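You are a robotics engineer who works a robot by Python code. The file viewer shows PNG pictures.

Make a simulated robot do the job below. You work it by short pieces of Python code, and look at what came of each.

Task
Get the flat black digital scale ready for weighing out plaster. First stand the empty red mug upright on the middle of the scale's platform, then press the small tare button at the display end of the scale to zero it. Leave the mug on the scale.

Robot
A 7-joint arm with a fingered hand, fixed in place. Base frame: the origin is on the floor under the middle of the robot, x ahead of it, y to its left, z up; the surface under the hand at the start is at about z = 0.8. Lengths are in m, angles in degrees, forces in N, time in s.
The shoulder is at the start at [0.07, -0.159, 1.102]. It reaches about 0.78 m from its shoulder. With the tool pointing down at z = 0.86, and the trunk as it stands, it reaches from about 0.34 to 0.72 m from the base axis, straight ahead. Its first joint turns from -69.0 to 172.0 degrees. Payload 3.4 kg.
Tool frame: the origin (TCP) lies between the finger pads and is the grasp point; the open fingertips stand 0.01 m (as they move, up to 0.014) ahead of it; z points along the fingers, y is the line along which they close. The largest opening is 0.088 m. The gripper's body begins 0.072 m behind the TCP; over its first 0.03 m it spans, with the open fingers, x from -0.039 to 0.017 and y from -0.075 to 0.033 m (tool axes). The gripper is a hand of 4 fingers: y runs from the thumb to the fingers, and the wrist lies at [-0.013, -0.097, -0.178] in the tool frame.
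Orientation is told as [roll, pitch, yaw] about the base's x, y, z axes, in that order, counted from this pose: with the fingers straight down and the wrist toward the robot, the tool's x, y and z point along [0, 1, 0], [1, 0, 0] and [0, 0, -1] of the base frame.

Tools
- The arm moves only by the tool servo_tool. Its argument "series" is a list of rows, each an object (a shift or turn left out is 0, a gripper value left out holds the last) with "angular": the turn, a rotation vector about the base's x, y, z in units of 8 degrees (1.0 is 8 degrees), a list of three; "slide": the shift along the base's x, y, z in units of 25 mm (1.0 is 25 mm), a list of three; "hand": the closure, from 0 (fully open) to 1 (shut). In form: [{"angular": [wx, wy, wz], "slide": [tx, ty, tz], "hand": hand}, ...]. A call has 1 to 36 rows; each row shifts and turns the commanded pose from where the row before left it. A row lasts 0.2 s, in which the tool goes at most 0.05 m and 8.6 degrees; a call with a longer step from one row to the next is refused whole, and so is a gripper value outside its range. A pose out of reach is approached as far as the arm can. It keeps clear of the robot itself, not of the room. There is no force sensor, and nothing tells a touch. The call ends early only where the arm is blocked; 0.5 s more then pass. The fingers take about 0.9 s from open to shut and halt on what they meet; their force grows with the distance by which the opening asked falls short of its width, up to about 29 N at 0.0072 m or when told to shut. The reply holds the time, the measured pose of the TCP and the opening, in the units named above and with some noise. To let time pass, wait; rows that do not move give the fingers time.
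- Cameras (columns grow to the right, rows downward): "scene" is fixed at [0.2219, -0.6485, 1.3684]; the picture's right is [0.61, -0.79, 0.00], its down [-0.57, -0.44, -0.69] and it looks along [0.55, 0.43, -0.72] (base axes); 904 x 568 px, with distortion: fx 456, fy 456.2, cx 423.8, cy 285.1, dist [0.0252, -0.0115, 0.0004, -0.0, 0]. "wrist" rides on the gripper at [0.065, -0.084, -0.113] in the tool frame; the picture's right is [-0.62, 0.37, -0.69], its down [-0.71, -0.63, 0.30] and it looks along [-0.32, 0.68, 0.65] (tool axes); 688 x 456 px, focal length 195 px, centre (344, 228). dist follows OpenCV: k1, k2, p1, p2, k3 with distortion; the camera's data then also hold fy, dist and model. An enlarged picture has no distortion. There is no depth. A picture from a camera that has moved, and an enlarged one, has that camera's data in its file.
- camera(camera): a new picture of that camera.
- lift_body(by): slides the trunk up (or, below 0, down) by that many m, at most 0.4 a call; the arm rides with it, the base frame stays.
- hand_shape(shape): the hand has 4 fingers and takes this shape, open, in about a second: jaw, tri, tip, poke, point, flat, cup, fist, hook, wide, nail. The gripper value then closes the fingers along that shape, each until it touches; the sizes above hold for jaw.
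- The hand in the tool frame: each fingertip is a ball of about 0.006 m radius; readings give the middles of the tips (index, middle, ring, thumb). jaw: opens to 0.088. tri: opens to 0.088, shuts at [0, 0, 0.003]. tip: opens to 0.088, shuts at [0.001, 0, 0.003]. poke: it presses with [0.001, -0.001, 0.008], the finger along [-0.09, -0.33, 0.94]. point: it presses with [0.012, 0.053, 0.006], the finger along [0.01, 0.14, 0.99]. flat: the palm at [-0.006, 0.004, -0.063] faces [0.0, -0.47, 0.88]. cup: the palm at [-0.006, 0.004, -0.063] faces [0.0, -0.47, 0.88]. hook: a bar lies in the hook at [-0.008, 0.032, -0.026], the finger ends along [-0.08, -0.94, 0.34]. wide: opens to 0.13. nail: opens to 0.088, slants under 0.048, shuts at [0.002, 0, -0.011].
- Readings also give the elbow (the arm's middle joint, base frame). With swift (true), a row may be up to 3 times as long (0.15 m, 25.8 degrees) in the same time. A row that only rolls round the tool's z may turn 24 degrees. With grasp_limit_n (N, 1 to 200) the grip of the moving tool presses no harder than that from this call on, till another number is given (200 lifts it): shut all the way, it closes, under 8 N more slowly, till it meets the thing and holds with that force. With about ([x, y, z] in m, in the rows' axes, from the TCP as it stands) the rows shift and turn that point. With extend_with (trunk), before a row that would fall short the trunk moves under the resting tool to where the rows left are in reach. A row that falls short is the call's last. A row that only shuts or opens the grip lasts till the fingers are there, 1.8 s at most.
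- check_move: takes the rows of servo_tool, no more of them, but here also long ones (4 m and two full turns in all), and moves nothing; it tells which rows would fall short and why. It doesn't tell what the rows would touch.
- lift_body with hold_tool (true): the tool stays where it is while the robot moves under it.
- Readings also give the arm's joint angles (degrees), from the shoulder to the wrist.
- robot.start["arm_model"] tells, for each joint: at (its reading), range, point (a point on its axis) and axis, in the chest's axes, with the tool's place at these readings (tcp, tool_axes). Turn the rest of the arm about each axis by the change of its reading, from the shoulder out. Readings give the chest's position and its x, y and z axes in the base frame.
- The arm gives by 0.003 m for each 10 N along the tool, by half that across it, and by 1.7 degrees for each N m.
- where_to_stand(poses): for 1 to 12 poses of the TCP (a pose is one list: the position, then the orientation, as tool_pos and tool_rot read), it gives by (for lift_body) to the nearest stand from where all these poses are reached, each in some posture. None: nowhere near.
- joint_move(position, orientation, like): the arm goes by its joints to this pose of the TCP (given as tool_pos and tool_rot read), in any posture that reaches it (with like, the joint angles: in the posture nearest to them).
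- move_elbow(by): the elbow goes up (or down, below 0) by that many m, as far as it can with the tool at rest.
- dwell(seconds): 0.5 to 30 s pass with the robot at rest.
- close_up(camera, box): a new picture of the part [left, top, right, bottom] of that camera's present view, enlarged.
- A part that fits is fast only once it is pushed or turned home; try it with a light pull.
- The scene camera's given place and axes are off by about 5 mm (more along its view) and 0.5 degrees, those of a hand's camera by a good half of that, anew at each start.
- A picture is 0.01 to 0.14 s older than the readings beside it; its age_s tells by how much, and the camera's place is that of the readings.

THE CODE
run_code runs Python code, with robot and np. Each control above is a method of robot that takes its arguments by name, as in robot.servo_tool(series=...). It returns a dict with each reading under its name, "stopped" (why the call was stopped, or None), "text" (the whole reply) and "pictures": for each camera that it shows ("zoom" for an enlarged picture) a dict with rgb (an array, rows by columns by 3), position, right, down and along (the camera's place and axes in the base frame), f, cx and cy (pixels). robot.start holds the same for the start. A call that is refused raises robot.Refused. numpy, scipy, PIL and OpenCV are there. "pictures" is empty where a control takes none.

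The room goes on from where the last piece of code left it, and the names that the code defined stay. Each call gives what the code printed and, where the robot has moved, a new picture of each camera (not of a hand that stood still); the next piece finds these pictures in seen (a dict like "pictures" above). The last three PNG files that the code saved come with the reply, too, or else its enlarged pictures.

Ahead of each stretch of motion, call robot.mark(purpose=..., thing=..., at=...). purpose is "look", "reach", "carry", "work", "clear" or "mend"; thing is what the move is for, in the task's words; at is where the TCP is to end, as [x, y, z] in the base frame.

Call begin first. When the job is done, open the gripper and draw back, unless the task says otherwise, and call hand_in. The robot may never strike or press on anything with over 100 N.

Request:
begin()

```text
The code runs in /workdir/runs/start0.
t: 0.0
tool_pos: [0.5043, -0.2165, 1.044]
tool_rot: [0.1, 0.1, 0.0]
finger_gap: 0.0876
shape: jaw
fingertips: [[0.0047, 0.0492, 0.0019], [-0.0093, 0.0506, 0.0031], [-0.0237, 0.0501, -0.0002], [0.0002, -0.0491, 0.0008]]
joint angles: [166.1, -3.7, -15.4, 112.9, 40.0, -22.4, -44.9]
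elbow: [0.1626, -0.1473, 1.3682]
trunk travel left (down, up): [-0.725, 0.115]
chest position: [0.0006, -0.0005, 1.102]
chest axes: [[1.0, -0.0002, -0.0004], [0.0002, 1.0, 0.0009], [0.0004, -0.0009, 1.0]]
at 0 s; pictures: scene, wrist
```

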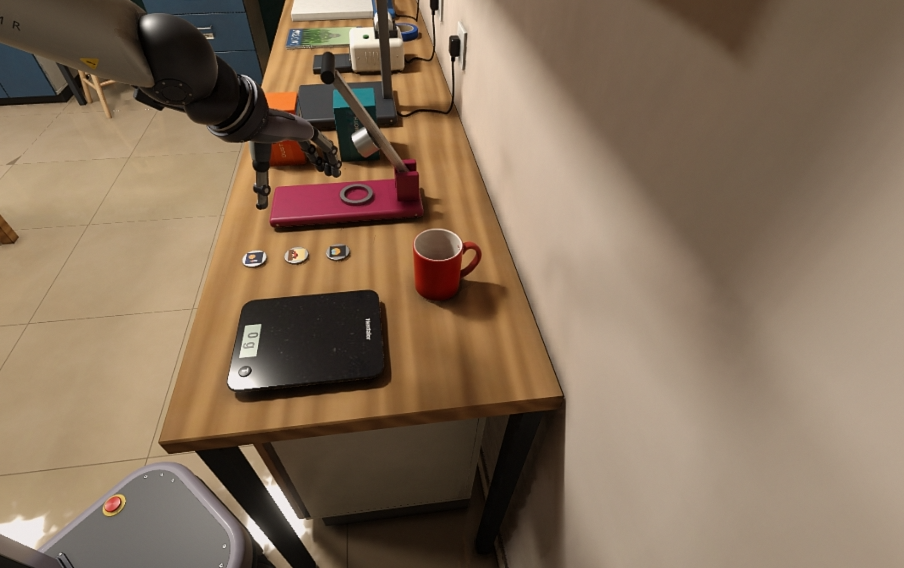

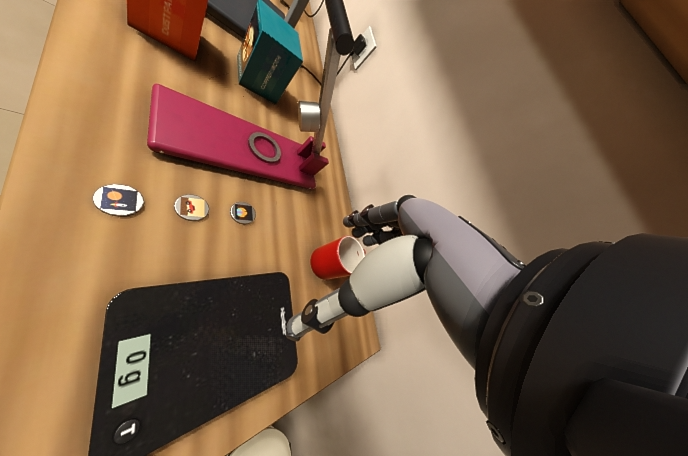

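```python
import json
s=robot.start
print({k:v for k,v in s.items() if k not in('pictures','text')})
for k,p in s['pictures'].items():
    print(k,{a:b for a,b in p.items() if a!='rgb'})
from PIL import Image
z1=robot.close_up(camera='scene',box=[390,210,510,320])
z2=robot.close_up(camera='scene',box=[215,270,405,410])
z3=robot.close_up(camera='wrist',box=[280,200,400,300])
for i,z in enumerate((z1,z2,z3)):
    p=z['pictures']['zoom']; print({a:b for a,b in p.items() if a!='rgb'}, p['rgb'].shape)
    Image.fromarray(p['rgb']).save(f'z{i}.png')
```

```text
{'stopped': None, 't': 0.0, 'tool_pos': [0.5043, -0.2165, 1.044], 'tool_rot': [0.1, 0.1, 0.0], 'finger_gap': 0.0876, 'shape': 'jaw', 'fingertips': [[0.0047, 0.0492, 0.0019], [-0.0093, 0.0506, 0.0031], [-0.0237, 0.0501, -0.0002], [0.0002, -0.0491, 0.0008]], 'joint angles': [166.1, -3.7, -15.4, 112.9, 40.0, -22.4, -44.9], 'elbow': [0.1626, -0.1473, 1.3682], 'trunk travel left (down, up)': [-0.725, 0.115], 'chest position': [0.0006, -0.0005, 1.102], 'chest axes': [[1.0, -0.0002, -0.0004], [0.0002, 1.0, 0.0009], [0.0004, -0.0009, 1.0]], 'arm_model': {'at': [166.08, -3.66, -15.38, 112.92, 40.0, -22.38, -44.88], 'range': [[-66.0, 170.0], [-23.0, 147.0], [-147.0, 147.0], [2.0, 144.0], [-164.0, 164.0], [-115.0, 115.0], [-172.0, 172.0]], 'point': [[0.0696, -0.0911, 0.0004], [0.0696, -0.1578, 0.0005], [0.0897, -0.1523, 0.0817], [0.1635, -0.1472, 0.2653], [0.2525, -0.1736, 0.2346], [0.406, -0.2271, 0.1202], [0.4392, -0.2272, 0.0763]], 'axis': [[0.0, -1.0, 0.0009], [0.9707, -0.0002, -0.2402], [0.2398, 0.0648, 0.9687], [0.2427, 0.9621, -0.1244], [0.7724, -0.2692, -0.5752], [-0.5631, -0.7091, -0.4243], [0.6024, -0.0007, -0.7982]], 'slides': [False, False, False, False, False, False, False], 'tcp': [0.5031, -0.2147, -0.0575], 'tool_axes':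 [[-0.0002, 1.0, -0.0011], [1.0, 0.0002, 0.0007], [0.0007, -0.0011, -1.0]]}}
scene {'position': array([ 0.2219, -0.6485,  1.3684]), 'right': array([ 0.6147, -0.7888,  0.    ]), 'down': array([-0.5697, -0.4439, -0.6917]), 'along': array([ 0.5456,  0.4252, -0.7222]), 'f': 456.0, 'cx': 423.8, 'cy': 285.1, 'fy': 456.2, 'dist': array([ 0.0252, -0.0115,  0.0004, -0.    ,  0.    ]), 'model': 'radial', 'age_s': 0.023}
wrist {'position': array([ 0.4226, -0.151 ,  1.1565]), 'right': array([ 0.3686, -0.6212,  0.6915]), 'down': array([-0.631 , -0.7135, -0.3046]), 'along': array([ 0.6825, -0.3241, -0.655 ]), 'f': 195.0, 'cx': 344.0, 'cy': 228.0, 'age_s': 0.045}
{'position': array([ 0.2219, -0.6485,  1.3684]), 'right': array([ 0.6147, -0.7888,  0.    ]), 'down': array([-0.5697, -0.4439, -0.6917]), 'along': array([ 0.5456,  0.4252, -0.7222]), 'f': 2368.7, 'cx': 316.1, 'cy': 389.6, 'age_s': 0.023} (571, 904, 3)
{'position': array([ 0.2219, -0.6485,  1.3684]), 'right': array([ 0.6147, -0.7888,  0.    ]), 'down': array([-0.5697, -0.4439, -0.6917]), 'along': array([ 0.5456,  0.4252, -0.7222]), 'f': 1862.3, 'cx': 914.5, 'cy': 61.6, 'age_s': 0.023} (571, 904, 3)
{'position': array([ 0.4226, -0.151 ,  1.1565]), 'right': array([ 0.3686, -0.6212,  0.6915]), 'down': array([-0.631 , -0.7135, -0.3046]), 'along': array([ 0.6825, -0.3241, -0.655 ]), 'f': 889.2, 'cx': 362.2, 'cy': 127.7, 'age_s': 0.045} (456, 688, 3)
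at 0 s; pictures: z0.png, z1.png, z2.png
```

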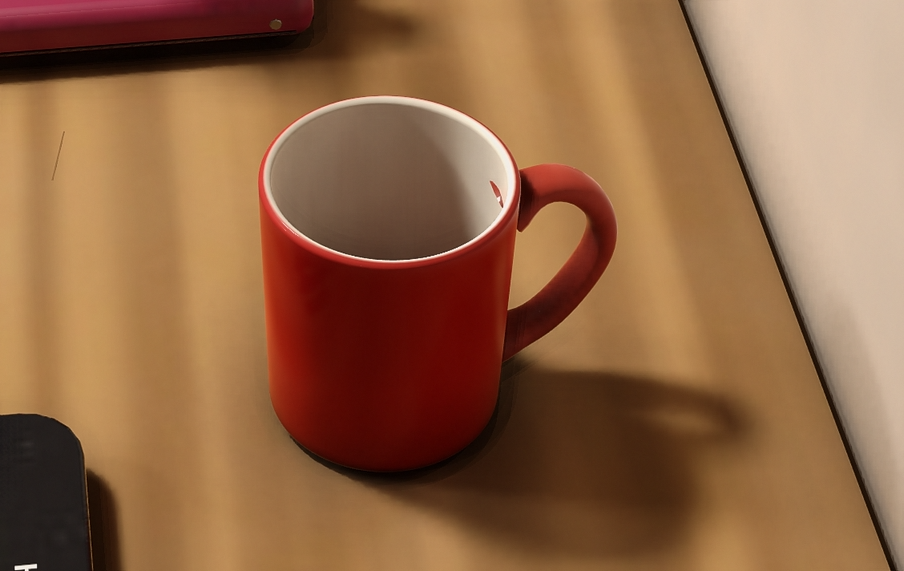

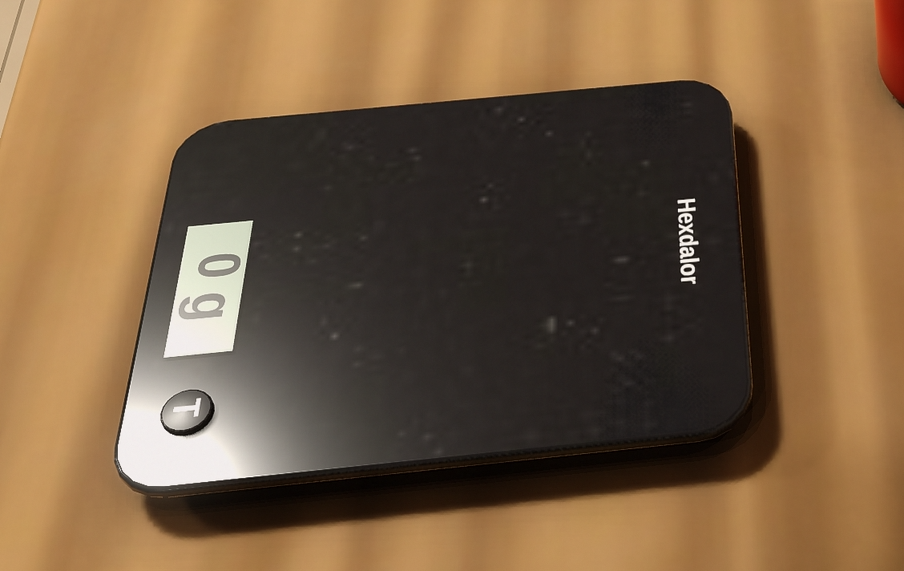

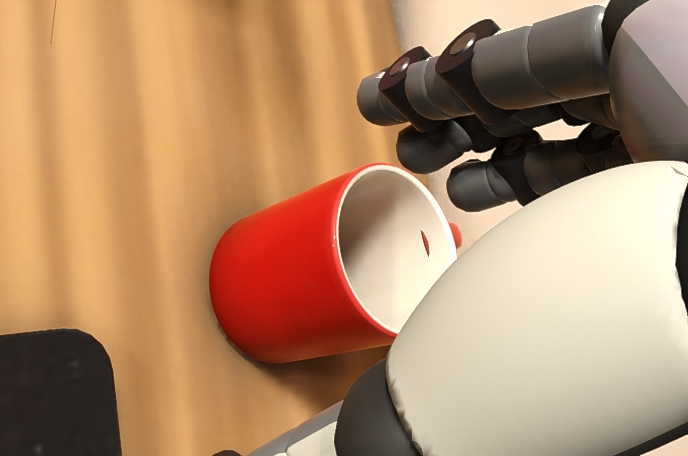

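```python
Z={'s_mug':z1['pictures']['zoom'],'s_scale':z2['pictures']['zoom'],'w_mug':z3['pictures']['zoom']}
Z['w_scale']=robot.close_up(camera='wrist',box=[70,260,320,456])['pictures']['zoom']
Z['w_mag']=robot.close_up(camera='wrist',box=[80,150,280,260])['pictures']['zoom']
Z['s_mag']=robot.close_up(camera='scene',box=[230,220,370,290])['pictures']['zoom']
for k in ('w_scale','w_mag','s_mag'):
    Image.fromarray(Z[k]['rgb']).save(k+'.png')
    print(k,Z[k]['f'],Z[k]['cx'],Z[k]['cy'])
```

```text
w_scale 453.7 690.7 -74.4
w_mag 670.8 908.2 307.1
s_mag 2959.4 1252.7 480.4
at 0 s; pictures: w_scale.png, w_mag.png, s_mag.png
```

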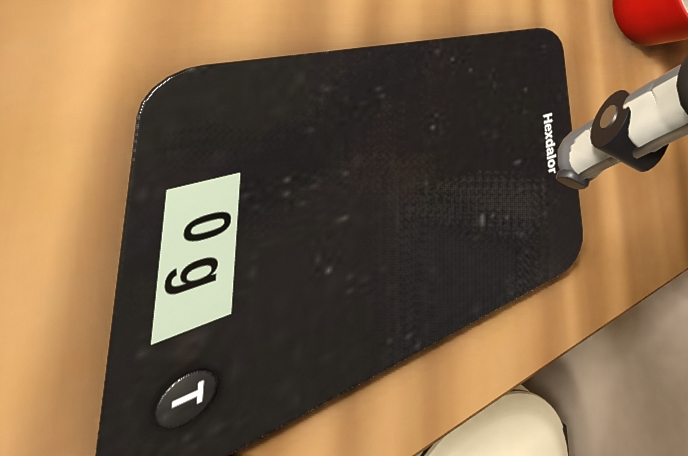

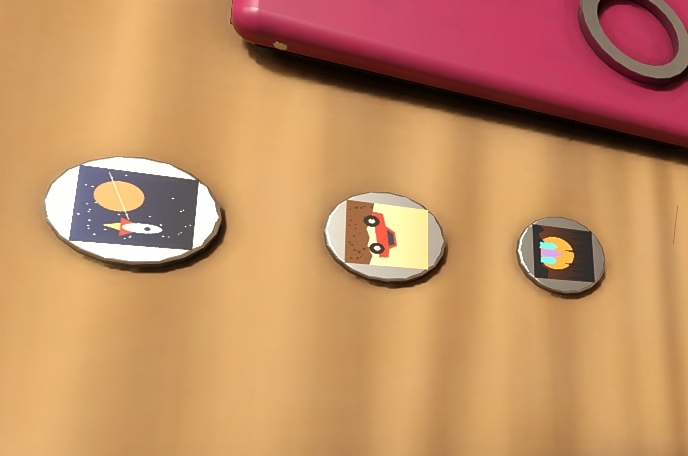

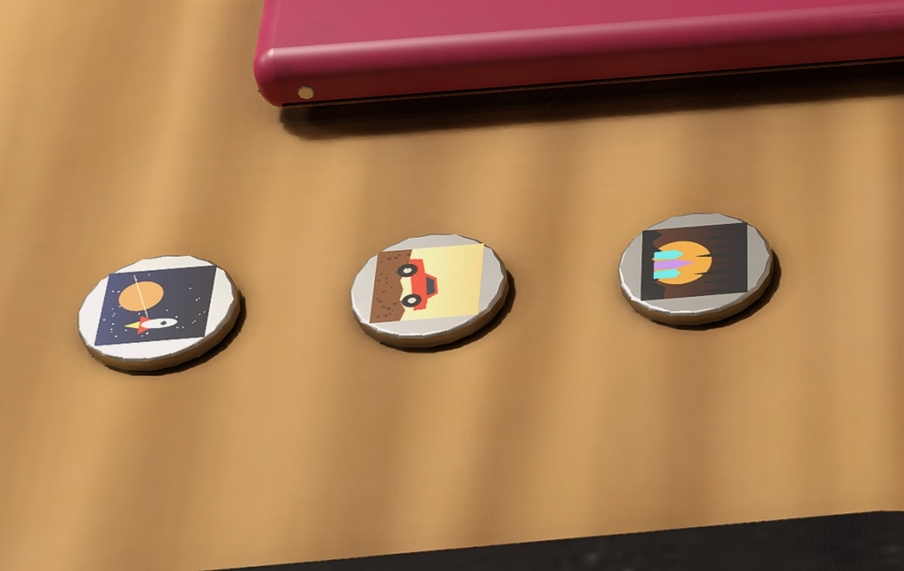

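```python
import cv2
def ray(c,u,v):
    if 'dist' in c and c.get('dist') is not None:
        K=np.array([[c['f'],0,c['cx']],[0,c.get('fy',c['f']),c['cy']],[0,0,1]])
        x,y=cv2.undistortPoints(np.array([[[u,v]]],float),K,np.array(c['dist'],float))[0,0]
    else:
        x=(u-c['cx'])/c['f'];y=(v-c['cy'])/c['f']
    d=np.array(c['along'])+x*np.array(c['right'])+y*np.array(c['down'])
    return np.array(c['position']),d/np.linalg.norm(d)
def onz(c,u,v,z):
    o,d=ray(c,u,v);return o+d*(z-o[2])/d[2]
def tri(*obs):
    A=np.zeros((3,3));b=np.zeros(3);rs=[ray(*o) for o in obs]
    for o,d in rs:
        M=np.eye(3)-np.outer(d,d);A+=M;b+=M@o
    p=np.linalg.solve(A,b)
    return p,[float(np.linalg.norm(np.cross(p-o,d))) for o,d in rs]
def proj(c,P):
    P=np.atleast_2d(P)-np.array(c['position'])
    x=P@np.array(c['right']);y=P@np.array(c['down']);z=P@np.array(c['along'])
    x=x/z;y=y/z
    if 'dist' in c and c.get('dist') is not None:
        k1,k2,p1,p2,k3=c['dist'];r2=x*x+y*y
        g=1+k1*r2+k2*r2*r2+k3*r2**3
        x,y=x*g+2*p1*x*y+p2*(r2+2*x*x),y*g+p1*(r2+2*y*y)+2*p2*x*y
    return np.c_[c['cx']+c['f']*x,c['cy']+c.get('fy',c['f'])*y]
np.set_printoptions(precision=4,suppress=True)
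prs={'d1':((188,226),(167,189)),'d2':((253,220),(240,173)),'d3':((233,351),(232,314)),'d4':((164,358),(151,345)),'T':((187,409),(187,396)),'H':((686,202),(548,116)),'r':((689,282),(551,172))}
for k,(a,b) in prs.items(): print(k,tri((Z['s_scale'],*a),(Z['w_scale'],*b)))
prs={'m1':((141,296),(119,196)),'wheel1':((407,270),(372,221)),'wheel2':((411,300),(376,248)),'m3':((642,230),(534,224)),'m3b':((747,292),(594,282)),'dot':((306,93),(280,45))}
for k,(a,b) in prs.items(): print(k,tri((Z['s_mag'],*a),(Z['w_mag'],*b)))
print('spot',tri((Z['s_mug'],497,194),(Z['w_mug'],425,243)))
```

```text
d1 (array([ 0.4013, -0.1562,  0.8135]), [0.001825670754106244, 0.0018256707541062288])
d2 (array([ 0.4181, -0.1736,  0.8137]), [0.001956026911751138, 0.0019560269117512743])
d3 (array([ 0.3754, -0.2168,  0.814 ]), [0.0017925431740525484, 0.001792543174052648])
d4 (array([ 0.3583, -0.1994,  0.8138]), [0.001926852799106403, 0.0019268527991064793])
T (array([ 0.3496, -0.2251,  0.8156]), [0.0018615879185393384, 0.0018615879185393052])
H (array([ 0.5271, -0.2983,  0.8132]), [0.0009644338185926545, 0.0009644338185929545])
r (array([ 0.4994, -0.3248,  0.8126]), [0.0014906184528929432, 0.0014906184528927632])
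m1 (array([ 0.5139, -0.019 ,  0.7982]), [0.0020786927478431186, 0.0020786927478430852])
wheel1 (array([ 0.5682, -0.0702,  0.7978]), [0.0015699181713095358, 0.0015699181713095171])
wheel2 (array([ 0.5603, -0.0807,  0.7976]), [0.0017508550161926713, 0.0017508550161928315])
m3 (array([ 0.6218, -0.1115,  0.7984]), [0.0009357120145418099, 0.0009357120145420529])
m3b (array([ 0.6219, -0.1536,  0.7975]), [0.0011884225298107703, 0.0011884225298108792])
dot (array([0.5985, 0.0087, 0.8038]), [0.001747717754342528, 0.001747717754342343])
spot (array([ 0.6952, -0.3512,  0.8759]), [0.00020034863403366074, 0.00020034863403377162])
at 0 s; pictures: none, as the robot has not moved
```

```python
from scipy.optimize import least_squares
from PIL import ImageDraw
# outer rim points
sr=[(259,182),(268,150),(290,124),(330,103),(385,95),(440,104),(480,123),(510,152),(521,188),(510,222),(480,248),(440,264),(392,269),(340,261),(300,243),(270,215)]
wr=[(385,163),(360,168),(343,190),(332,230),(335,265),(350,300),(375,328),(410,172),(435,198),(452,230)]
def res(p):
    x,y,z,r=p;o=[]
    for c,pts in((Z['s_mug'],sr),(Z['w_mug'],wr)):
        for u,v in pts:
            P=onz(c,u,v,z);o.append(np.hypot(P[0]-x,P[1]-y)-r)
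    return o
f=least_squares(res,[0.67,-0.33,0.89,0.04]);print(f.x,np.round(f.fun,4))
for z in (0.88,0.885,0.89,0.895):
    f2=least_squares(lambda p:res([p[0],p[1],z,p[2]])[:len(sr)],[0.67,-0.33,0.04]);print(z,f2.x,np.abs(f2.fun).max())
sb=[(275,418),(292,441),(330,463),(380,472),(430,464),(470,442),(495,412)]
for z in (0.79,0.793,0.797,0.8):
    P=np.array([onz(Z['s_mug'],u,v,z) for u,v in sb])
    f2=least_squares(lambda p:np.hypot(P[:,0]-p[0],P[:,1]-p[1])-p[2],[0.67,-0.33,0.04]);print('base',z,f2.x)
# scale edges
zs=0.8135
E={'top':[(240,120),(660,82)],'right':[(733,130),(751,380)],'bot':[(170,487),(690,436)],'left':[(172,165),(118,440)]}
L={k:[onz(Z['s_scale'],*p,zs) for p in v] for k,v in E.items()}
def inter(a,b):
    A=np.c_[(a[1]-a[0])[:2],-(b[1]-b[0])[:2]];t=np.linalg.solve(A,(b[0]-a[0])[:2]);return a[0]+t[0]*(a[1]-a[0])
C=np.array([inter(L['top'],L['left']),inter(L['top'],L['right']),inter(L['bot'],L['right']),inter(L['bot'],L['left'])])
print(C,C.mean(0),[np.linalg.norm(C[i]-C[(i+1)%4]) for i in range(4)])
print('handle',onz(Z['s_mug'],560,168,0.878),onz(Z['s_mug'],615,225,0.86))
sc=robot.start['pictures']['scene']
for p in [(160,441),(565,397),(450,100),(500,230),(230,190)]: print(p,onz(sc,*p,0.793))
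```

```text
[ 0.6673 -0.3296  0.8897  0.0402] [-0.0005 -0.0005  0.0001  0.0007  0.0005 -0.0002 -0.0005 -0.0003  0.0001
  0.0005  0.0002 -0.0001 -0.0006 -0.0009 -0.001  -0.0007 -0.0002  0.0001
 -0.0008  0.0004  0.0014  0.0013  0.0009 -0.     -0.0003  0.0006]
0.88 [ 0.6767 -0.3232  0.0409] 0.0007668547761110339
0.885 [ 0.6721 -0.3265  0.0404] 0.0007590044350020073
0.89 [ 0.6674 -0.3299  0.04  ] 0.000751152697367849
0.895 [ 0.6628 -0.3332  0.0396] 0.0007433027613632168
base 0.79 [ 0.6742 -0.3241  0.0394]
base 0.793 [ 0.6719 -0.3257  0.0392]
base 0.797 [ 0.6688 -0.328   0.039 ]
base 0.8 [ 0.6664 -0.3297  0.0388]
[[ 0.4328 -0.112   0.8135]
 [ 0.5881 -0.2668  0.8135]
 [ 0.4675 -0.3867  0.8135]
 [ 0.3145 -0.2309  0.8135]] [ 0.4507 -0.2491  0.8135] [np.float64(0.21926873628599153), np.float64(0.1700216325492157), np.float64(0.21841423834415624), np.float64(0.1677638088884169)]
handle [ 0.7158 -0.361   0.878 ] [ 0.7217 -0.3796  0.86  ]
(160, 441) [ 0.2221 -0.211   0.793 ]
(565, 397) [ 0.6067 -0.6011  0.793 ]
(450, 100) [1.2767 0.0791 0.793 ]
(500, 230) [ 0.8678 -0.3358  0.793 ]
(230, 190) [0.6235 0.1977 0.793 ]
at 0 s; pictures: none, as the robot has not moved
```

```python
from scipy.spatial.transform import Rotation as R
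R0=np.array([[0,1,0],[1,0,0],[0,0,-1]],float).T
def rot(rpy): return R.from_euler('xyz',rpy,degrees=True)
def toolR(rpy): return rot(rpy).as_matrix()@R0
def rows_from(poses,start):
    # poses: list of (pos, Rotation, hand or None)
    p0,r0=np.array(start[0],float),start[1];rows=[]
    for p,r,h in poses:
        row={'slide':[float(v) for v in (np.array(p)-p0)/0.025],'angular':[float(v) for v in np.degrees((r*r0.inv()).as_rotvec())/8]}
        if h is not None: row['hand']=float(h)
        rows.append(row);p0=np.array(p,float);r0=r
    return rows
st=(s['tool_pos'],rot(s['tool_rot']))
mug=np.array([0.668,-0.329])
for yaw in (20,25,30,35):
    Rt=toolR([0,0,yaw]);g=np.r_[mug,0.868]+0.005*Rt[:,0]
    r=robot.check_move(series=rows_from([(g+[0,0,0.06],rot([0,0,yaw]),None),(g,rot([0,0,yaw]),None),(g+[0,0,0.06],rot([0,0,yaw]),None),([0.452,-0.25,0.92],rot([0,0,yaw]),None),([0.452,-0.25,0.888],rot([0,0,yaw]),None),([0.452,-0.25,0.95],rot([0,0,yaw]),None),([0.35,-0.225,0.95],rot([0,0,yaw]),None),([0.35,-0.225,0.82],rot([0,0,yaw]),None)],st))
    print(yaw,g,r['text'])
wr0=robot.start['pictures']['wrist']
print('lamp top',tri((sc,328,75),(wr0,345,45)),'hinge',tri((sc,407,170),(wr0,316,160)),'head',tri((sc,364,142),(wr0,309,116)))
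h=robot.close_up(camera='scene',box=[200,70,380,220])
```

```text
20 [ 0.6663 -0.3243  0.868 ] would fall short: row 7, 8 (row 7: joint 1, 4 at its end (1 is at the shoulder); short by 0.009 m and 0.0 degrees; another posture of the arm reaches the last pose; with extend_with the robot looks for a place from which the rows are in reach)
fingertips at the last pose, as now bent (base frame): [[0.393, -0.203, 0.818], [0.399, -0.216, 0.817], [0.404, -0.229, 0.82], [0.302, -0.241, 0.819]]
25 [ 0.6659 -0.3245  0.868 ] every row is in reach
fingertips at the last pose, as now bent (base frame): [[0.391, -0.199, 0.818], [0.398, -0.211, 0.817], [0.404, -0.224, 0.82], [0.304, -0.245, 0.819]]
30 [ 0.6655 -0.3247  0.868 ] every row is in reach
fingertips at the last pose, as now bent (base frame): [[0.389, -0.195, 0.818], [0.397, -0.207, 0.817], [0.404, -0.219, 0.82], [0.306, -0.249, 0.819]]
35 [ 0.6651 -0.3249  0.868 ] every row is in reach
fingertips at the last pose, as now bent (base frame): [[0.386, -0.192, 0.818], [0.395, -0.203, 0.817], [0.403, -0.214, 0.82], [0.308, -0.253, 0.819]]
lamp top (array([ 0.7142, -0.0727,  1.0736]), [0.0006218411241758914, 0.0006218411241758723]) hinge (array([ 0.8106, -0.1442,  0.8723]), [0.009396854707018844, 0.009396854707018771]) head (array([ 0.7695, -0.0812,  0.9403]), [0.0018158120001524952, 0.001815812000152677])
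at 0 s; pictures: scene, wrist, 012_zoom.png
```

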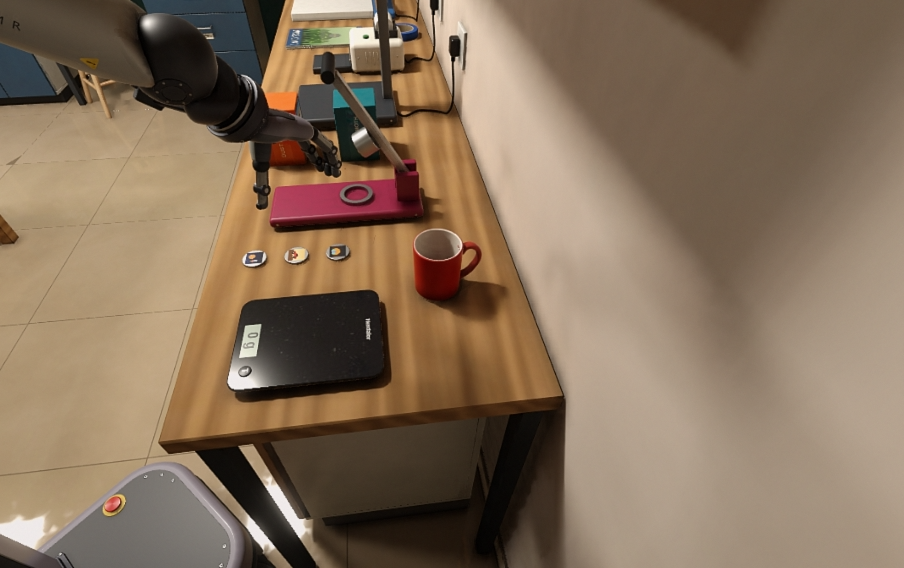

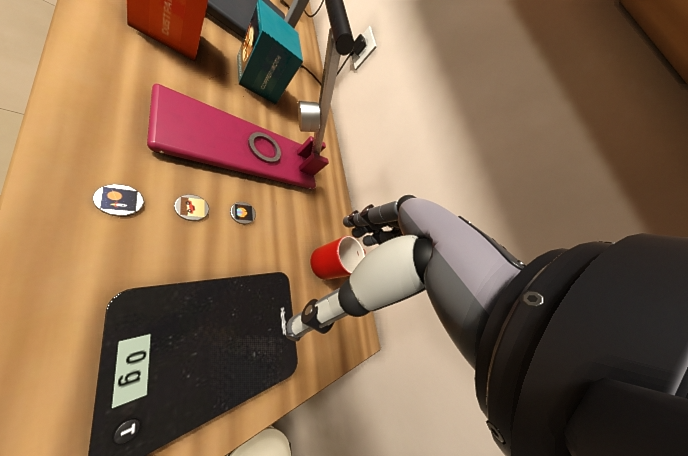

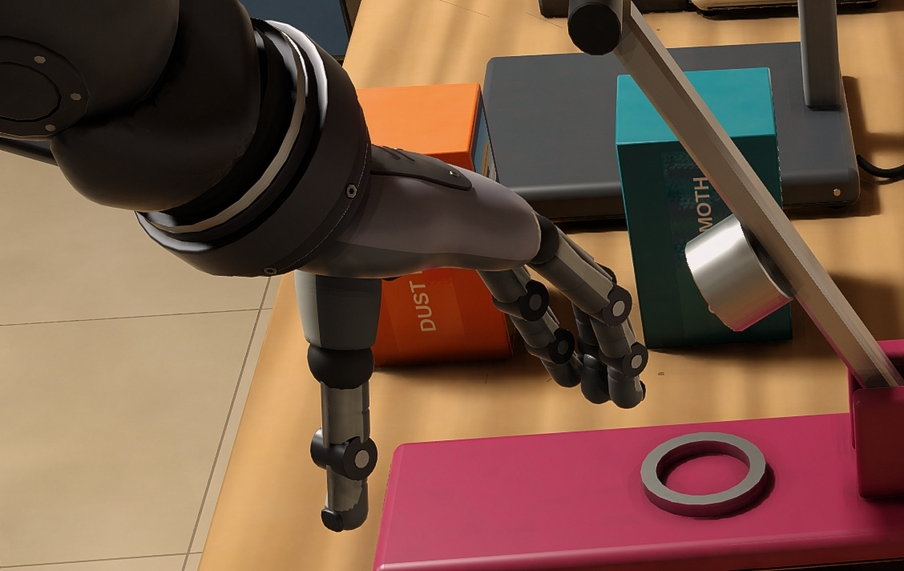

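```python
def ease(t): return t*t*(3-2*t)
def bez(P,t):
    P=[np.array(p,float) for p in P]
    while len(P)>1: P=[a+(b-a)*t for a,b in zip(P[:-1],P[1:])]
    return P[0]
def path(P,r0,r1,n,hand=None,e=ease):
    dv=(r1*r0.inv()).as_rotvec();out=[]
    for i in range(1,n+1):
        t=e(i/n);out.append((bez(P,t),R.from_rotvec(dv*t)*r0,hand))
    return out
def show(r): print(r['text'])
YAW=27;Rg=rot([0,0,YAW]);Rt=toolR([0,0,YAW])
g=np.r_[mug,0.868]+0.005*Rt[:,0]
robot.mark(purpose='reach',thing='red mug',at=[float(v) for v in g])
r=robot.hand_shape(shape='wide');show(r)
p0=np.array(r['tool_pos']);r0=rot(r['tool_rot'])
pre=g+[0,0,0.055]
rows=rows_from(path([p0,[pre[0]-0.02,pre[1]+0.012,1.01],pre],r0,Rg,10,0.0),(p0,r0))
print(max(np.linalg.norm(x['slide']) for x in rows)*0.025)
r=robot.servo_tool(series=rows);show(r)
```

```text
t: 0.9
tool_pos: [0.5041, -0.2166, 1.0444]
tool_rot: [0.2, 0.1, 0.0]
finger_gap: 0.128
shape: wide
fingertips: [[0.0051, 0.0712, -0.0118], [-0.0092, 0.0701, -0.0101], [-0.0227, 0.0688, -0.0122], [-0.0014, -0.0698, -0.0117]]
joint angles: [166.1, -3.6, -15.4, 112.9, 40.0, -22.5, -44.9]
elbow: [0.1626, -0.1473, 1.3682]
trunk travel left (down, up): [-0.725, 0.115]
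chest position: [0.0006, -0.0004, 1.102]
chest axes: [[1.0, 0.0, -0.0004], [0.0, 1.0, 0.0009], [0.0004, -0.0009, 1.0]]
0.03759213249267186
t: 4.1
tool_pos: [0.6668, -0.3232, 0.9229]
tool_rot: [0.0, 0.0, 27.0]
finger_gap: 0.1288
shape: wide
fingertips: [[0.0049, 0.0701, -0.0125], [-0.0091, 0.0706, -0.0115], [-0.0226, 0.0704, -0.0138], [-0.0005, -0.0696, -0.0123]]
joint angles: [111.3, 23.3, -3.3, 38.3, 30.0, -50.4, -66.2]
elbow: [0.3206, -0.2706, 1.1715]
joints allow a turn about the tool's z of: [100.0, -10.0]
trunk travel left (down, up): [-0.725, 0.115]
chest position: [0.001, -0.0014, 1.1021]
chest axes: [[1.0, 0.0, -0.001], [0.0, 1.0, 0.0014], [0.001, -0.0014, 1.0]]
at 4 s; pictures: scene, wrist
```

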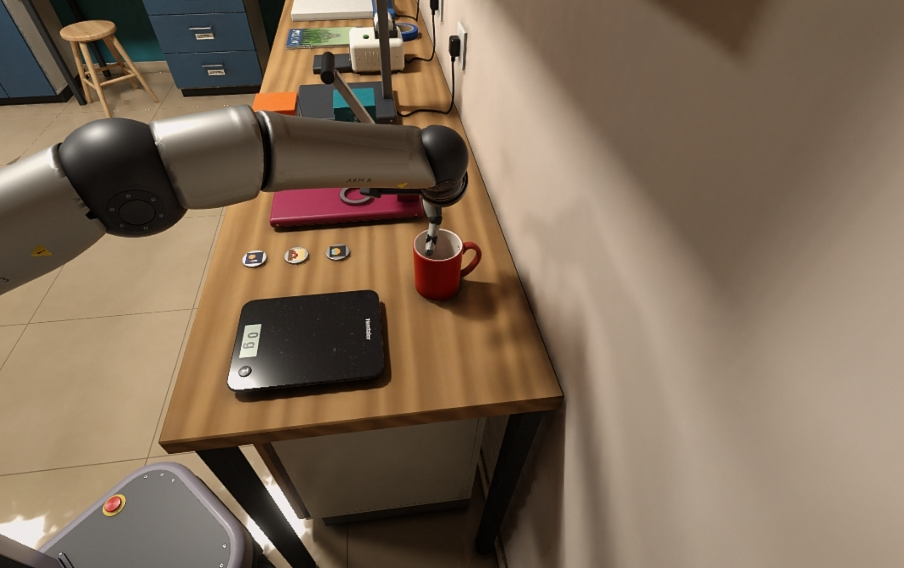

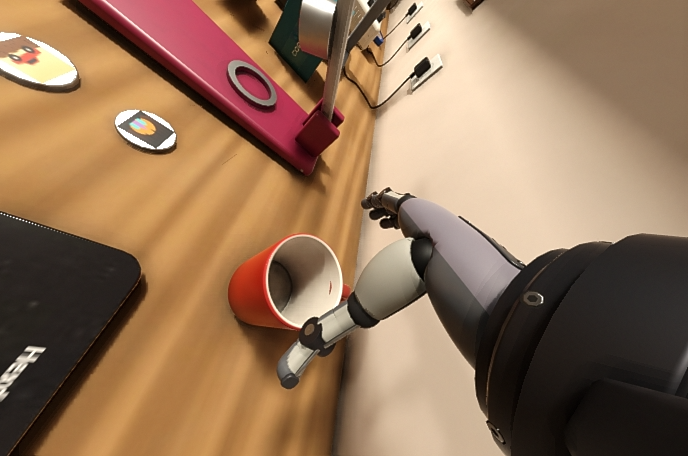

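```python
last=r
Z['w2']=robot.close_up(camera='wrist',box=[210,210,390,350])['pictures']['zoom']
def overlay(c,curves,name):
    im=Image.fromarray(c['rgb']).convert('RGB');d=ImageDraw.Draw(im)
    for P in curves:
        for u,v in proj(c,P): d.ellipse([u-1.2,v-1.2,u+1.2,v+1.2],fill=(0,255,255))
    im.save(name)
def circ(x,y,z,r,n=48):
    a=np.linspace(0,2*np.pi,n,endpoint=False);return np.c_[x+r*np.cos(a),y+r*np.sin(a),np.full(n,z)]
overlay(Z['w2'],[circ(0.668,-0.329,0.889,0.040),circ(0.668,-0.329,0.796,0.039)],'o.png')
Image.fromarray(Z['w2']['rgb']).save('w2.png')
```

```text
at 4 s; pictures: o.png, w2.png
```

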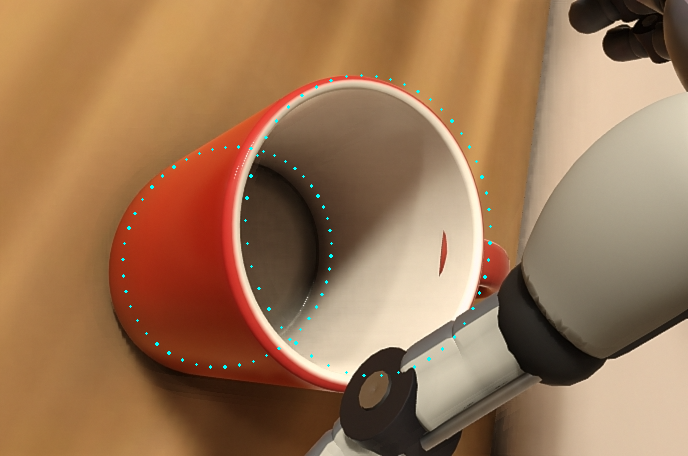

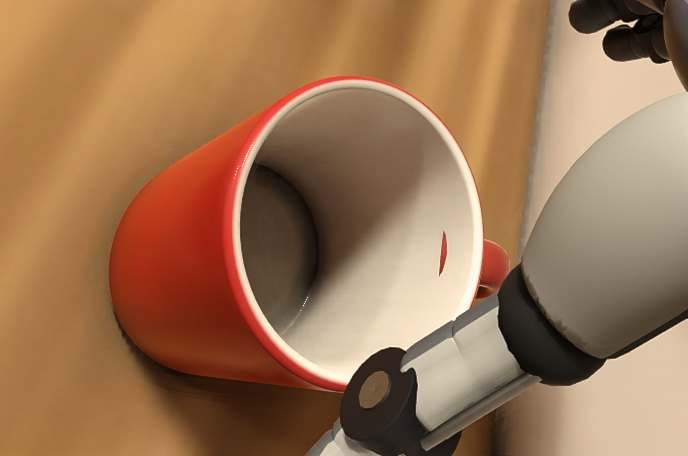

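```python
w2r=[(350,75),(310,83),(275,105),(243,148),(224,210),(224,260),(238,310),(268,355),(310,384),(400,88),(440,119),(468,165),(483,225),(480,275)]
def res2(p,sets):
    x,y,z,rr=p;o=[]
    for c,pts in sets:
        for u,v in pts:
            P=onz(c,u,v,z);o.append(np.hypot(P[0]-x,P[1]-y)-rr)
    return o
for nm,sets in (('s+w2',[(Z['s_mug'],sr),(Z['w2'],w2r)]),('w+w2',[(Z['w_mug'],wr),(Z['w2'],w2r)]),('all',[(Z['s_mug'],sr),(Z['w_mug'],wr),(Z['w2'],w2r)])):
    f=least_squares(res2,[0.667,-0.33,0.889,0.04],args=(sets,));print(nm,f.x,np.abs(f.fun).max())
print('spot',tri((Z['s_mug'],497,194),(Z['w2'],443,254)),tri((Z['w_mug'],425,243),(Z['w2'],443,254)))
def tips(r): return np.array(r['tool_pos'])+np.array(r['fingertips'])@toolR(r['tool_rot']).T
Z['w2b']=robot.close_up(camera='wrist',box=[250,170,450,400])['pictures']['zoom']
Z['s2']=robot.close_up(camera='scene',box=[390,190,500,300])['pictures']['zoom']
overlay(Z['w2b'],[tips(last)],'o.png');overlay(Z['s2'],[tips(last)],'o2.png')
print(tips(last))
```

```text
s+w2 [ 0.6639 -0.3297  0.8912  0.0404] 0.003386642032906985
w+w2 [ 0.6605 -0.3277  0.8947  0.04  ] 0.002116300944372193
all [ 0.6644 -0.3296  0.8911  0.0405] 0.003132706201280762
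spot (array([ 0.6931, -0.3517,  0.8762]), [0.0015352121214725495, 0.0015352121214728405]) (array([ 0.6933, -0.3511,  0.8757]), [0.0014171161586099012, 0.001417116158610179])
[[ 0.727  -0.287   0.9354]
 [ 0.7338 -0.2993  0.9344]
 [ 0.7398 -0.3114  0.9367]
 [ 0.605  -0.3552  0.9352]]
at 4 s; pictures: o.png, o2.png
```

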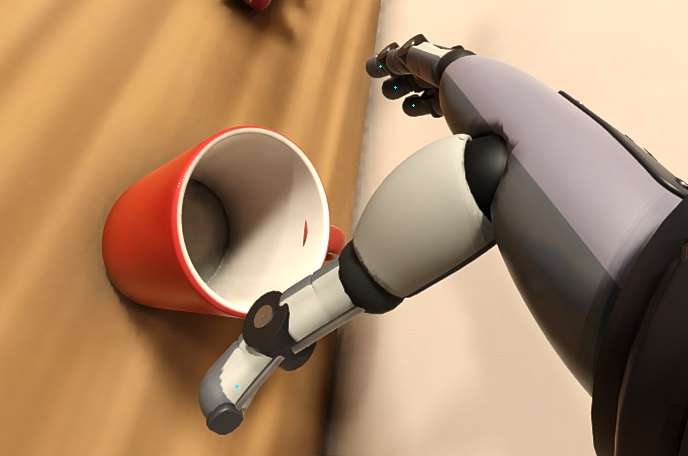

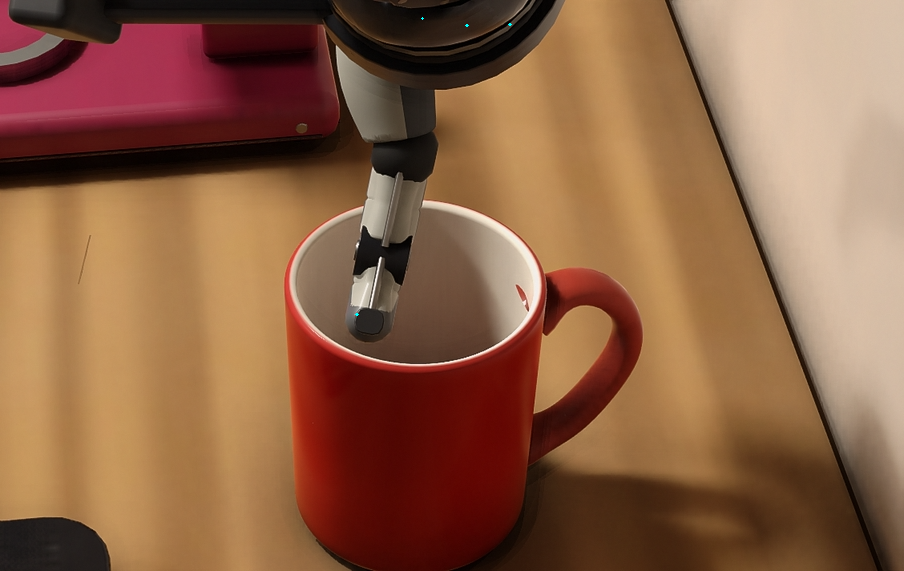

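```python
Z['w2m']=robot.close_up(camera='wrist',box=[0,20,200,170])['pictures']['zoom']
Z['w2h']=robot.close_up(camera='wrist',box=[0,230,200,430])['pictures']['zoom']
Z['w2f']=robot.close_up(camera='wrist',box=[335,170,425,240])['pictures']['zoom']
Image.fromarray(Z['w2m']['rgb']).save('a.png');Image.fromarray(Z['w2h']['rgb']).save('b.png');overlay(Z['w2f'],[tips(last)],'c.png')
```

```text
at 4 s; pictures: a.png, b.png, c.png
```

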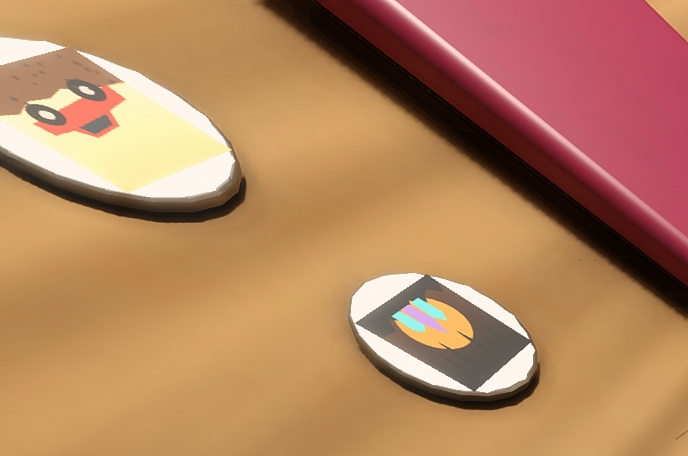

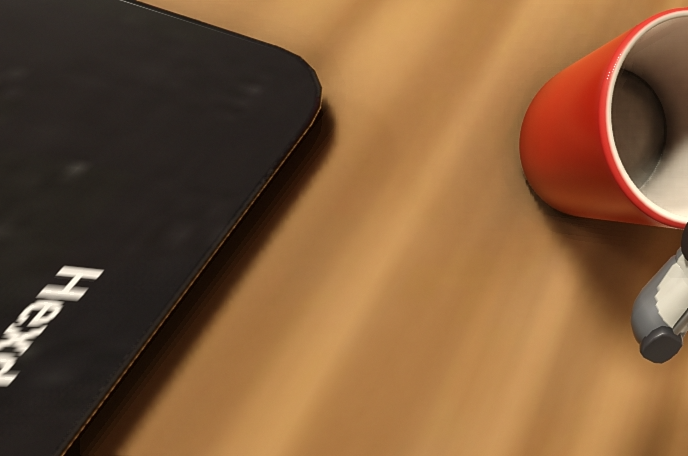

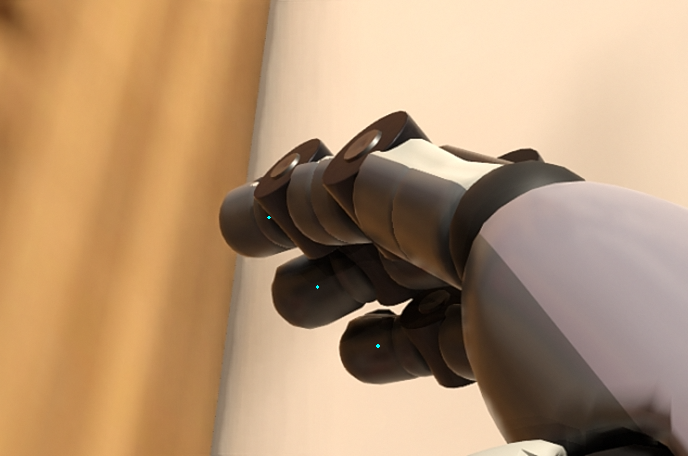

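```python
def corr(c,e):
    M=np.c_[c['right'],c['down'],c['along']]
    M2=M@R.from_rotvec(e[3:]).as_matrix();d=dict(c)
    d['position']=np.array(c['position'])+M@e[:3];d['right'],d['down'],d['along']=M2.T
    return d
OBS={'d1':[('s_scale',188,226),('w_scale',167,189)],'d2':[('s_scale',253,220),('w_scale',240,173)],'d3':[('s_scale',233,351),('w_scale',232,314)],'d4':[('s_scale',164,358),('w_scale',151,345)],
'T':[('s_scale',187,409),('w_scale',187,396)],'H':[('s_scale',686,203),('w_scale',548,117),('w2h',72,283)],
'm1':[('s_mag',141,296),('w_mag',119,196)],'wh1':[('s_mag',407,270),('w_mag',372,221),('w2m',87,91)],'wh2':[('s_mag',411,300),('w_mag',376,248),('w2m',46,116)],
'm3':[('s_mag',642,230),('w_mag',534,224),('w2m',428,275)],'m3b':[('s_mag',747,292),('w_mag',594,282),('w2m',475,391)],'m3c':[('s_mag',747,222),('w2m',531,341)],'m3d':[('s_mag',642,300),('w_mag',534,277),('w2m',356,323)],
'spot':[('s_mug',497,194),('w_mug',425,243),('w2',443,254)]}
T=tips(last)
FIX=[(T[0],'w2f',257,220,0.001),(T[1],'w2f',308,292,0.001),(T[2],'w2f',374,348,0.001),(T[3],'w2b',227,395,0.002),(T[3],'s2',370,318,0.001)]
RIM=[('s_mug',sr),('w_mug',wr),('w2',w2r)]
names=list(OBS)
def cams(x):
    return {k:corr(c,x[:6] if k[0]=='s' else x[6:12]) for k,c in Z.items()}
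def rr(c,u,v,P):
    o,d=ray(c,u,v);w=P-o;return w-d*(w@d)
def resb(x):
    Cc=cams(x);o=list(x[:3]/0.004)+list(x[3:6]/np.radians(0.4))+list(x[6:9]/0.0025)+list(x[9:12]/np.radians(0.25))
    m=x[12:16];P=x[16:].reshape(-1,3)
    for n,p in zip(names,P):
        for k,u,v in OBS[n]: o+=list(rr(Cc[k],u,v,p)/0.0007)
    for p,k,u,v,sg in FIX: o+=list(rr(Cc[k],u,v,p)/sg)
    for k,pts in RIM:
        for u,v in pts:
            Q=onz(Cc[k],u,v,m[2]);o.append((np.hypot(Q[0]-m[0],Q[1]-m[1])-m[3])/0.0015)
    return np.array(o)
x0=np.r_[np.zeros(12),0.665,-0.329,0.89,0.04,np.concatenate([tri(*[(Z[k],u,v) for k,u,v in OBS[n]])[0] for n in names])]
fb=least_squares(resb,x0,x_scale=0.001);xb=fb.x
print('rms',np.sqrt(np.mean(fb.fun**2)),'scene',xb[:3],np.degrees(xb[3:6]),'wrist',xb[6:9],np.degrees(xb[9:12]))
print('mug',xb[12:16])
PT=dict(zip(names,xb[16:].reshape(-1,3)))
for n in names: print(n,PT[n])
Cc=cams(xb);zs=np.mean([PT[n][2] for n in ('d1','d2','d3','d4','H')])
L={k:[onz(Cc['s_scale'],*p,zs) for p in v] for k,v in E.items()}
C=np.array([inter(L['top'],L['left']),inter(L['top'],L['right']),inter(L['bot'],L['right']),inter(L['bot'],L['left'])]);print(C,C.mean(0))
for z in (0.792,0.794,0.796,0.798):
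    P=np.array([onz(Cc['s_mug'],u,v,z) for u,v in sb])
    print(z,least_squares(lambda p:np.hypot(P[:,0]-p[0],P[:,1]-p[1])-p[2],[0.67,-0.33,0.04]).x)
```

```text
rms 0.2972069658722678 scene [-0.0037 -0.001   0.0015] [ 0.0162  0.0475 -0.0282] wrist [ 0.0024 -0.0018  0.0029] [-0.4549 -0.142   0.0034]
mug [ 0.663  -0.3288  0.8939  0.0397]
d1 [ 0.4014 -0.1569  0.8169]
d2 [ 0.418  -0.1742  0.8174]
d3 [ 0.3755 -0.2169  0.8174]
d4 [ 0.3586 -0.1997  0.817 ]
T [ 0.3499 -0.2252  0.8188]
H [ 0.5245 -0.2984  0.8185]
m1 [ 0.5125 -0.0226  0.8038]
wh1 [ 0.5652 -0.074   0.8046]
wh2 [ 0.5575 -0.0842  0.8043]
m3 [ 0.6178 -0.1148  0.8054]
m3b [ 0.6179 -0.1559  0.8044]
m3c [ 0.6379 -0.1364  0.806 ]
m3d [ 0.5972 -0.1349  0.8043]
spot [ 0.6908 -0.3502  0.8802]
[[ 0.4308 -0.1126  0.8174]
 [ 0.5849 -0.2661  0.8174]
 [ 0.4652 -0.3851  0.8174]
 [ 0.3133 -0.2306  0.8174]] [ 0.4486 -0.2486  0.8174]
0.792 [ 0.6721 -0.3217  0.0393]
0.794 [ 0.6706 -0.3228  0.0392]
0.796 [ 0.669  -0.3239  0.039 ]
0.798 [ 0.6674 -0.3251  0.0389]
at 4 s; pictures: none, as the robot has not moved
```

```python
mug=np.array([0.6635,-0.3283])
g=np.r_[mug,0.873]+0.005*Rt[:,0]
robot.mark(purpose='reach',thing='red mug',at=[float(v) for v in g])
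p0=np.array(last['tool_pos']);r0=rot(last['tool_rot'])
ps=path([p0,[g[0],g[1],0.90],g],r0,Rg,5,0.12)
rows=rows_from(ps,(p0,r0))+[{'hand':0.12},{'hand':1.0}]
r=robot.servo_tool(series=rows,grasp_limit_n=18);show(r);last=r
Z['w3']=robot.close_up(camera='wrist',box=[230,160,450,400])['pictures']['zoom']
Z['s3']=robot.close_up(camera='scene',box=[390,200,500,310])['pictures']['zoom']
```

```text
t: 7.4
tool_pos: [0.6597, -0.3237, 0.8736]
tool_rot: [0.0, 0.0, 27.0]
finger_gap: 0.0857
shape: wide
fingertips: [[0.0048, 0.0479, 0.0035], [-0.0102, 0.0391, 0.0026], [-0.0226, 0.0402, 0.0006], [0.0002, -0.054, -0.0018]]
joint angles: [107.4, 24.9, -0.2, 41.1, 31.1, -45.0, -70.9]
elbow: [0.3203, -0.2755, 1.1484]
joints allow a turn about the tool's z of: [110.0, -10.0]
trunk travel left (down, up): [-0.725, 0.115]
chest position: [0.0011, -0.0011, 1.1021]
chest axes: [[1.0, 0.0, -0.0011], [0.0, 1.0, 0.0011], [0.0011, -0.0011, 1.0]]
at 7 s; pictures: scene, wrist, 024_zoom.png, 025_zoom.png
```

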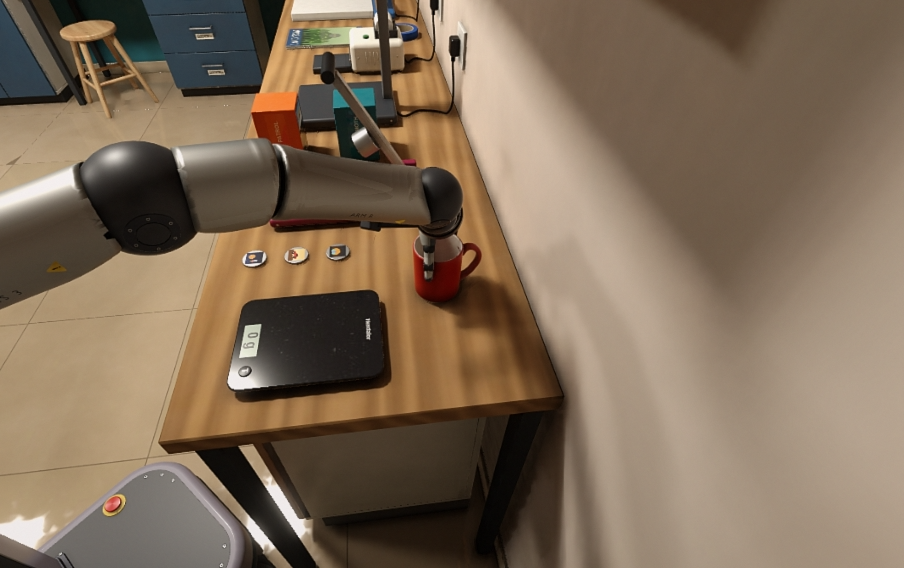

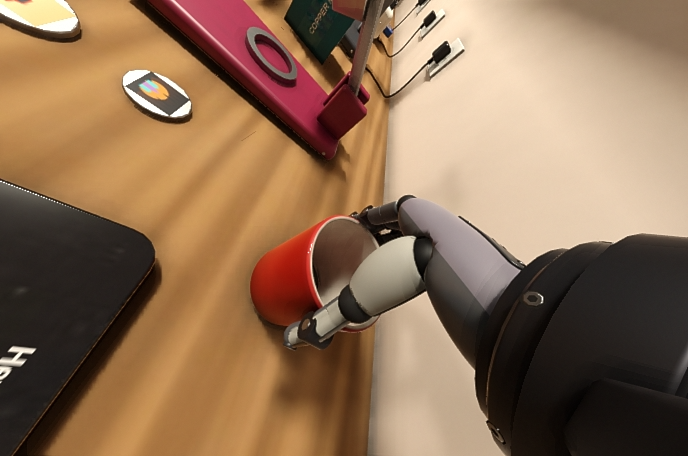

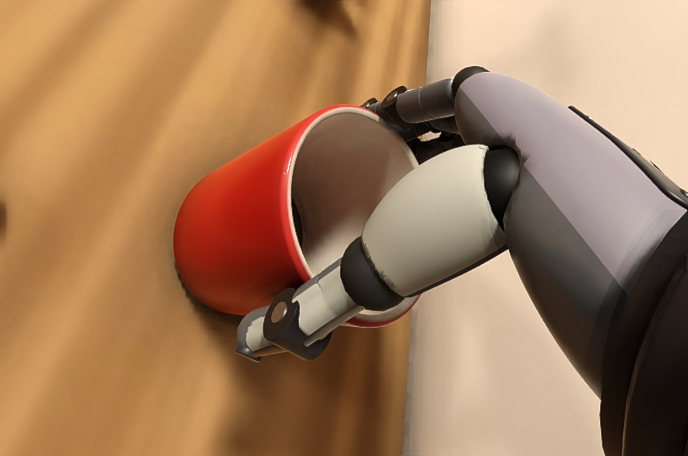

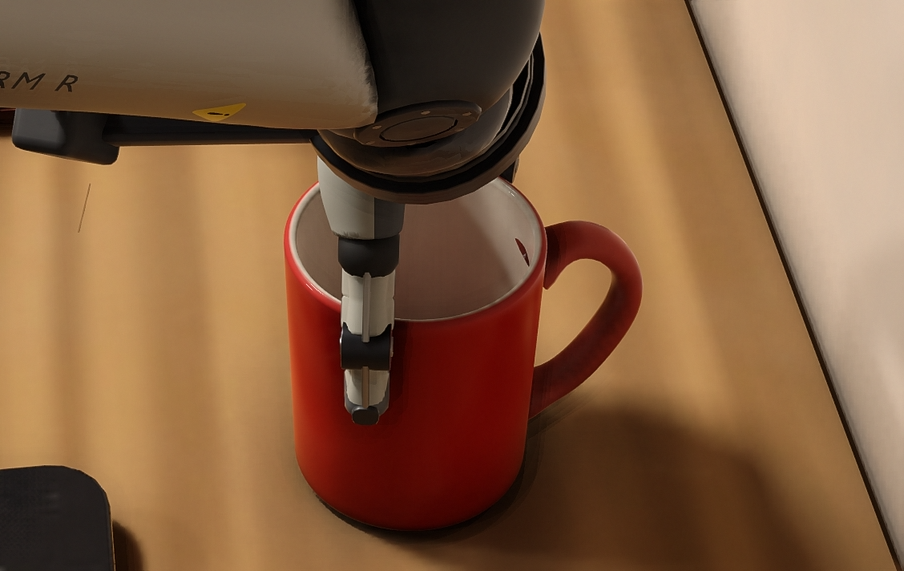

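```python
c=robot.close_up(camera='wrist',box=[340,180,420,260]);print(c['text']);Z['w3f']=c['pictures']['zoom']
Cc=cams(xb)
w3r=[(345,103),(315,113),(295,140),(283,185),(283,230),(296,272),(380,326),(405,314),(380,116),(405,142)]
s3r=[(284,240),(292,210),(305,192),(292,275),(315,302),(420,328),(460,324),(500,308),(535,277),(546,240),(535,207),(512,183)]
for nm,sets in (('both',[(Cc['s3'],s3r),(Cc['w3'],w3r)]),):
    f=least_squares(res2,[0.66,-0.33,0.893,0.04],args=(sets,));print(nm,f.x,np.abs(f.fun).max())
m3=f.x
print('mug in tool',(m3[:3]-np.array(last['tool_pos']))@toolR(last['tool_rot']))
print([np.hypot(*(t[:2]-m3[:2])) for t in tips(last)])
overlay(Cc['w3f'],[tips(last),circ(*m3)],'a.png');overlay(Cc['w3'],[tips(last),circ(*m3),circ(m3[0],m3[1],0.802,0.039)],'b.png');overlay(Cc['s3'],[tips(last),circ(*m3),circ(m3[0],m3[1],0.802,0.039)],'c.png')
```

```text
5.70 times; it has an f, cx and cy of its own
both [ 0.6605 -0.3307  0.8943  0.0398] 0.0018422161803998346
mug in tool [-0.0066 -0.0024 -0.0207]
[np.float64(0.051614106003154754), np.float64(0.041704926180224595), np.float64(0.04556021658228585), np.float64(0.05199590750893574)]
at 7 s; pictures: a.png, b.png, c.png
```

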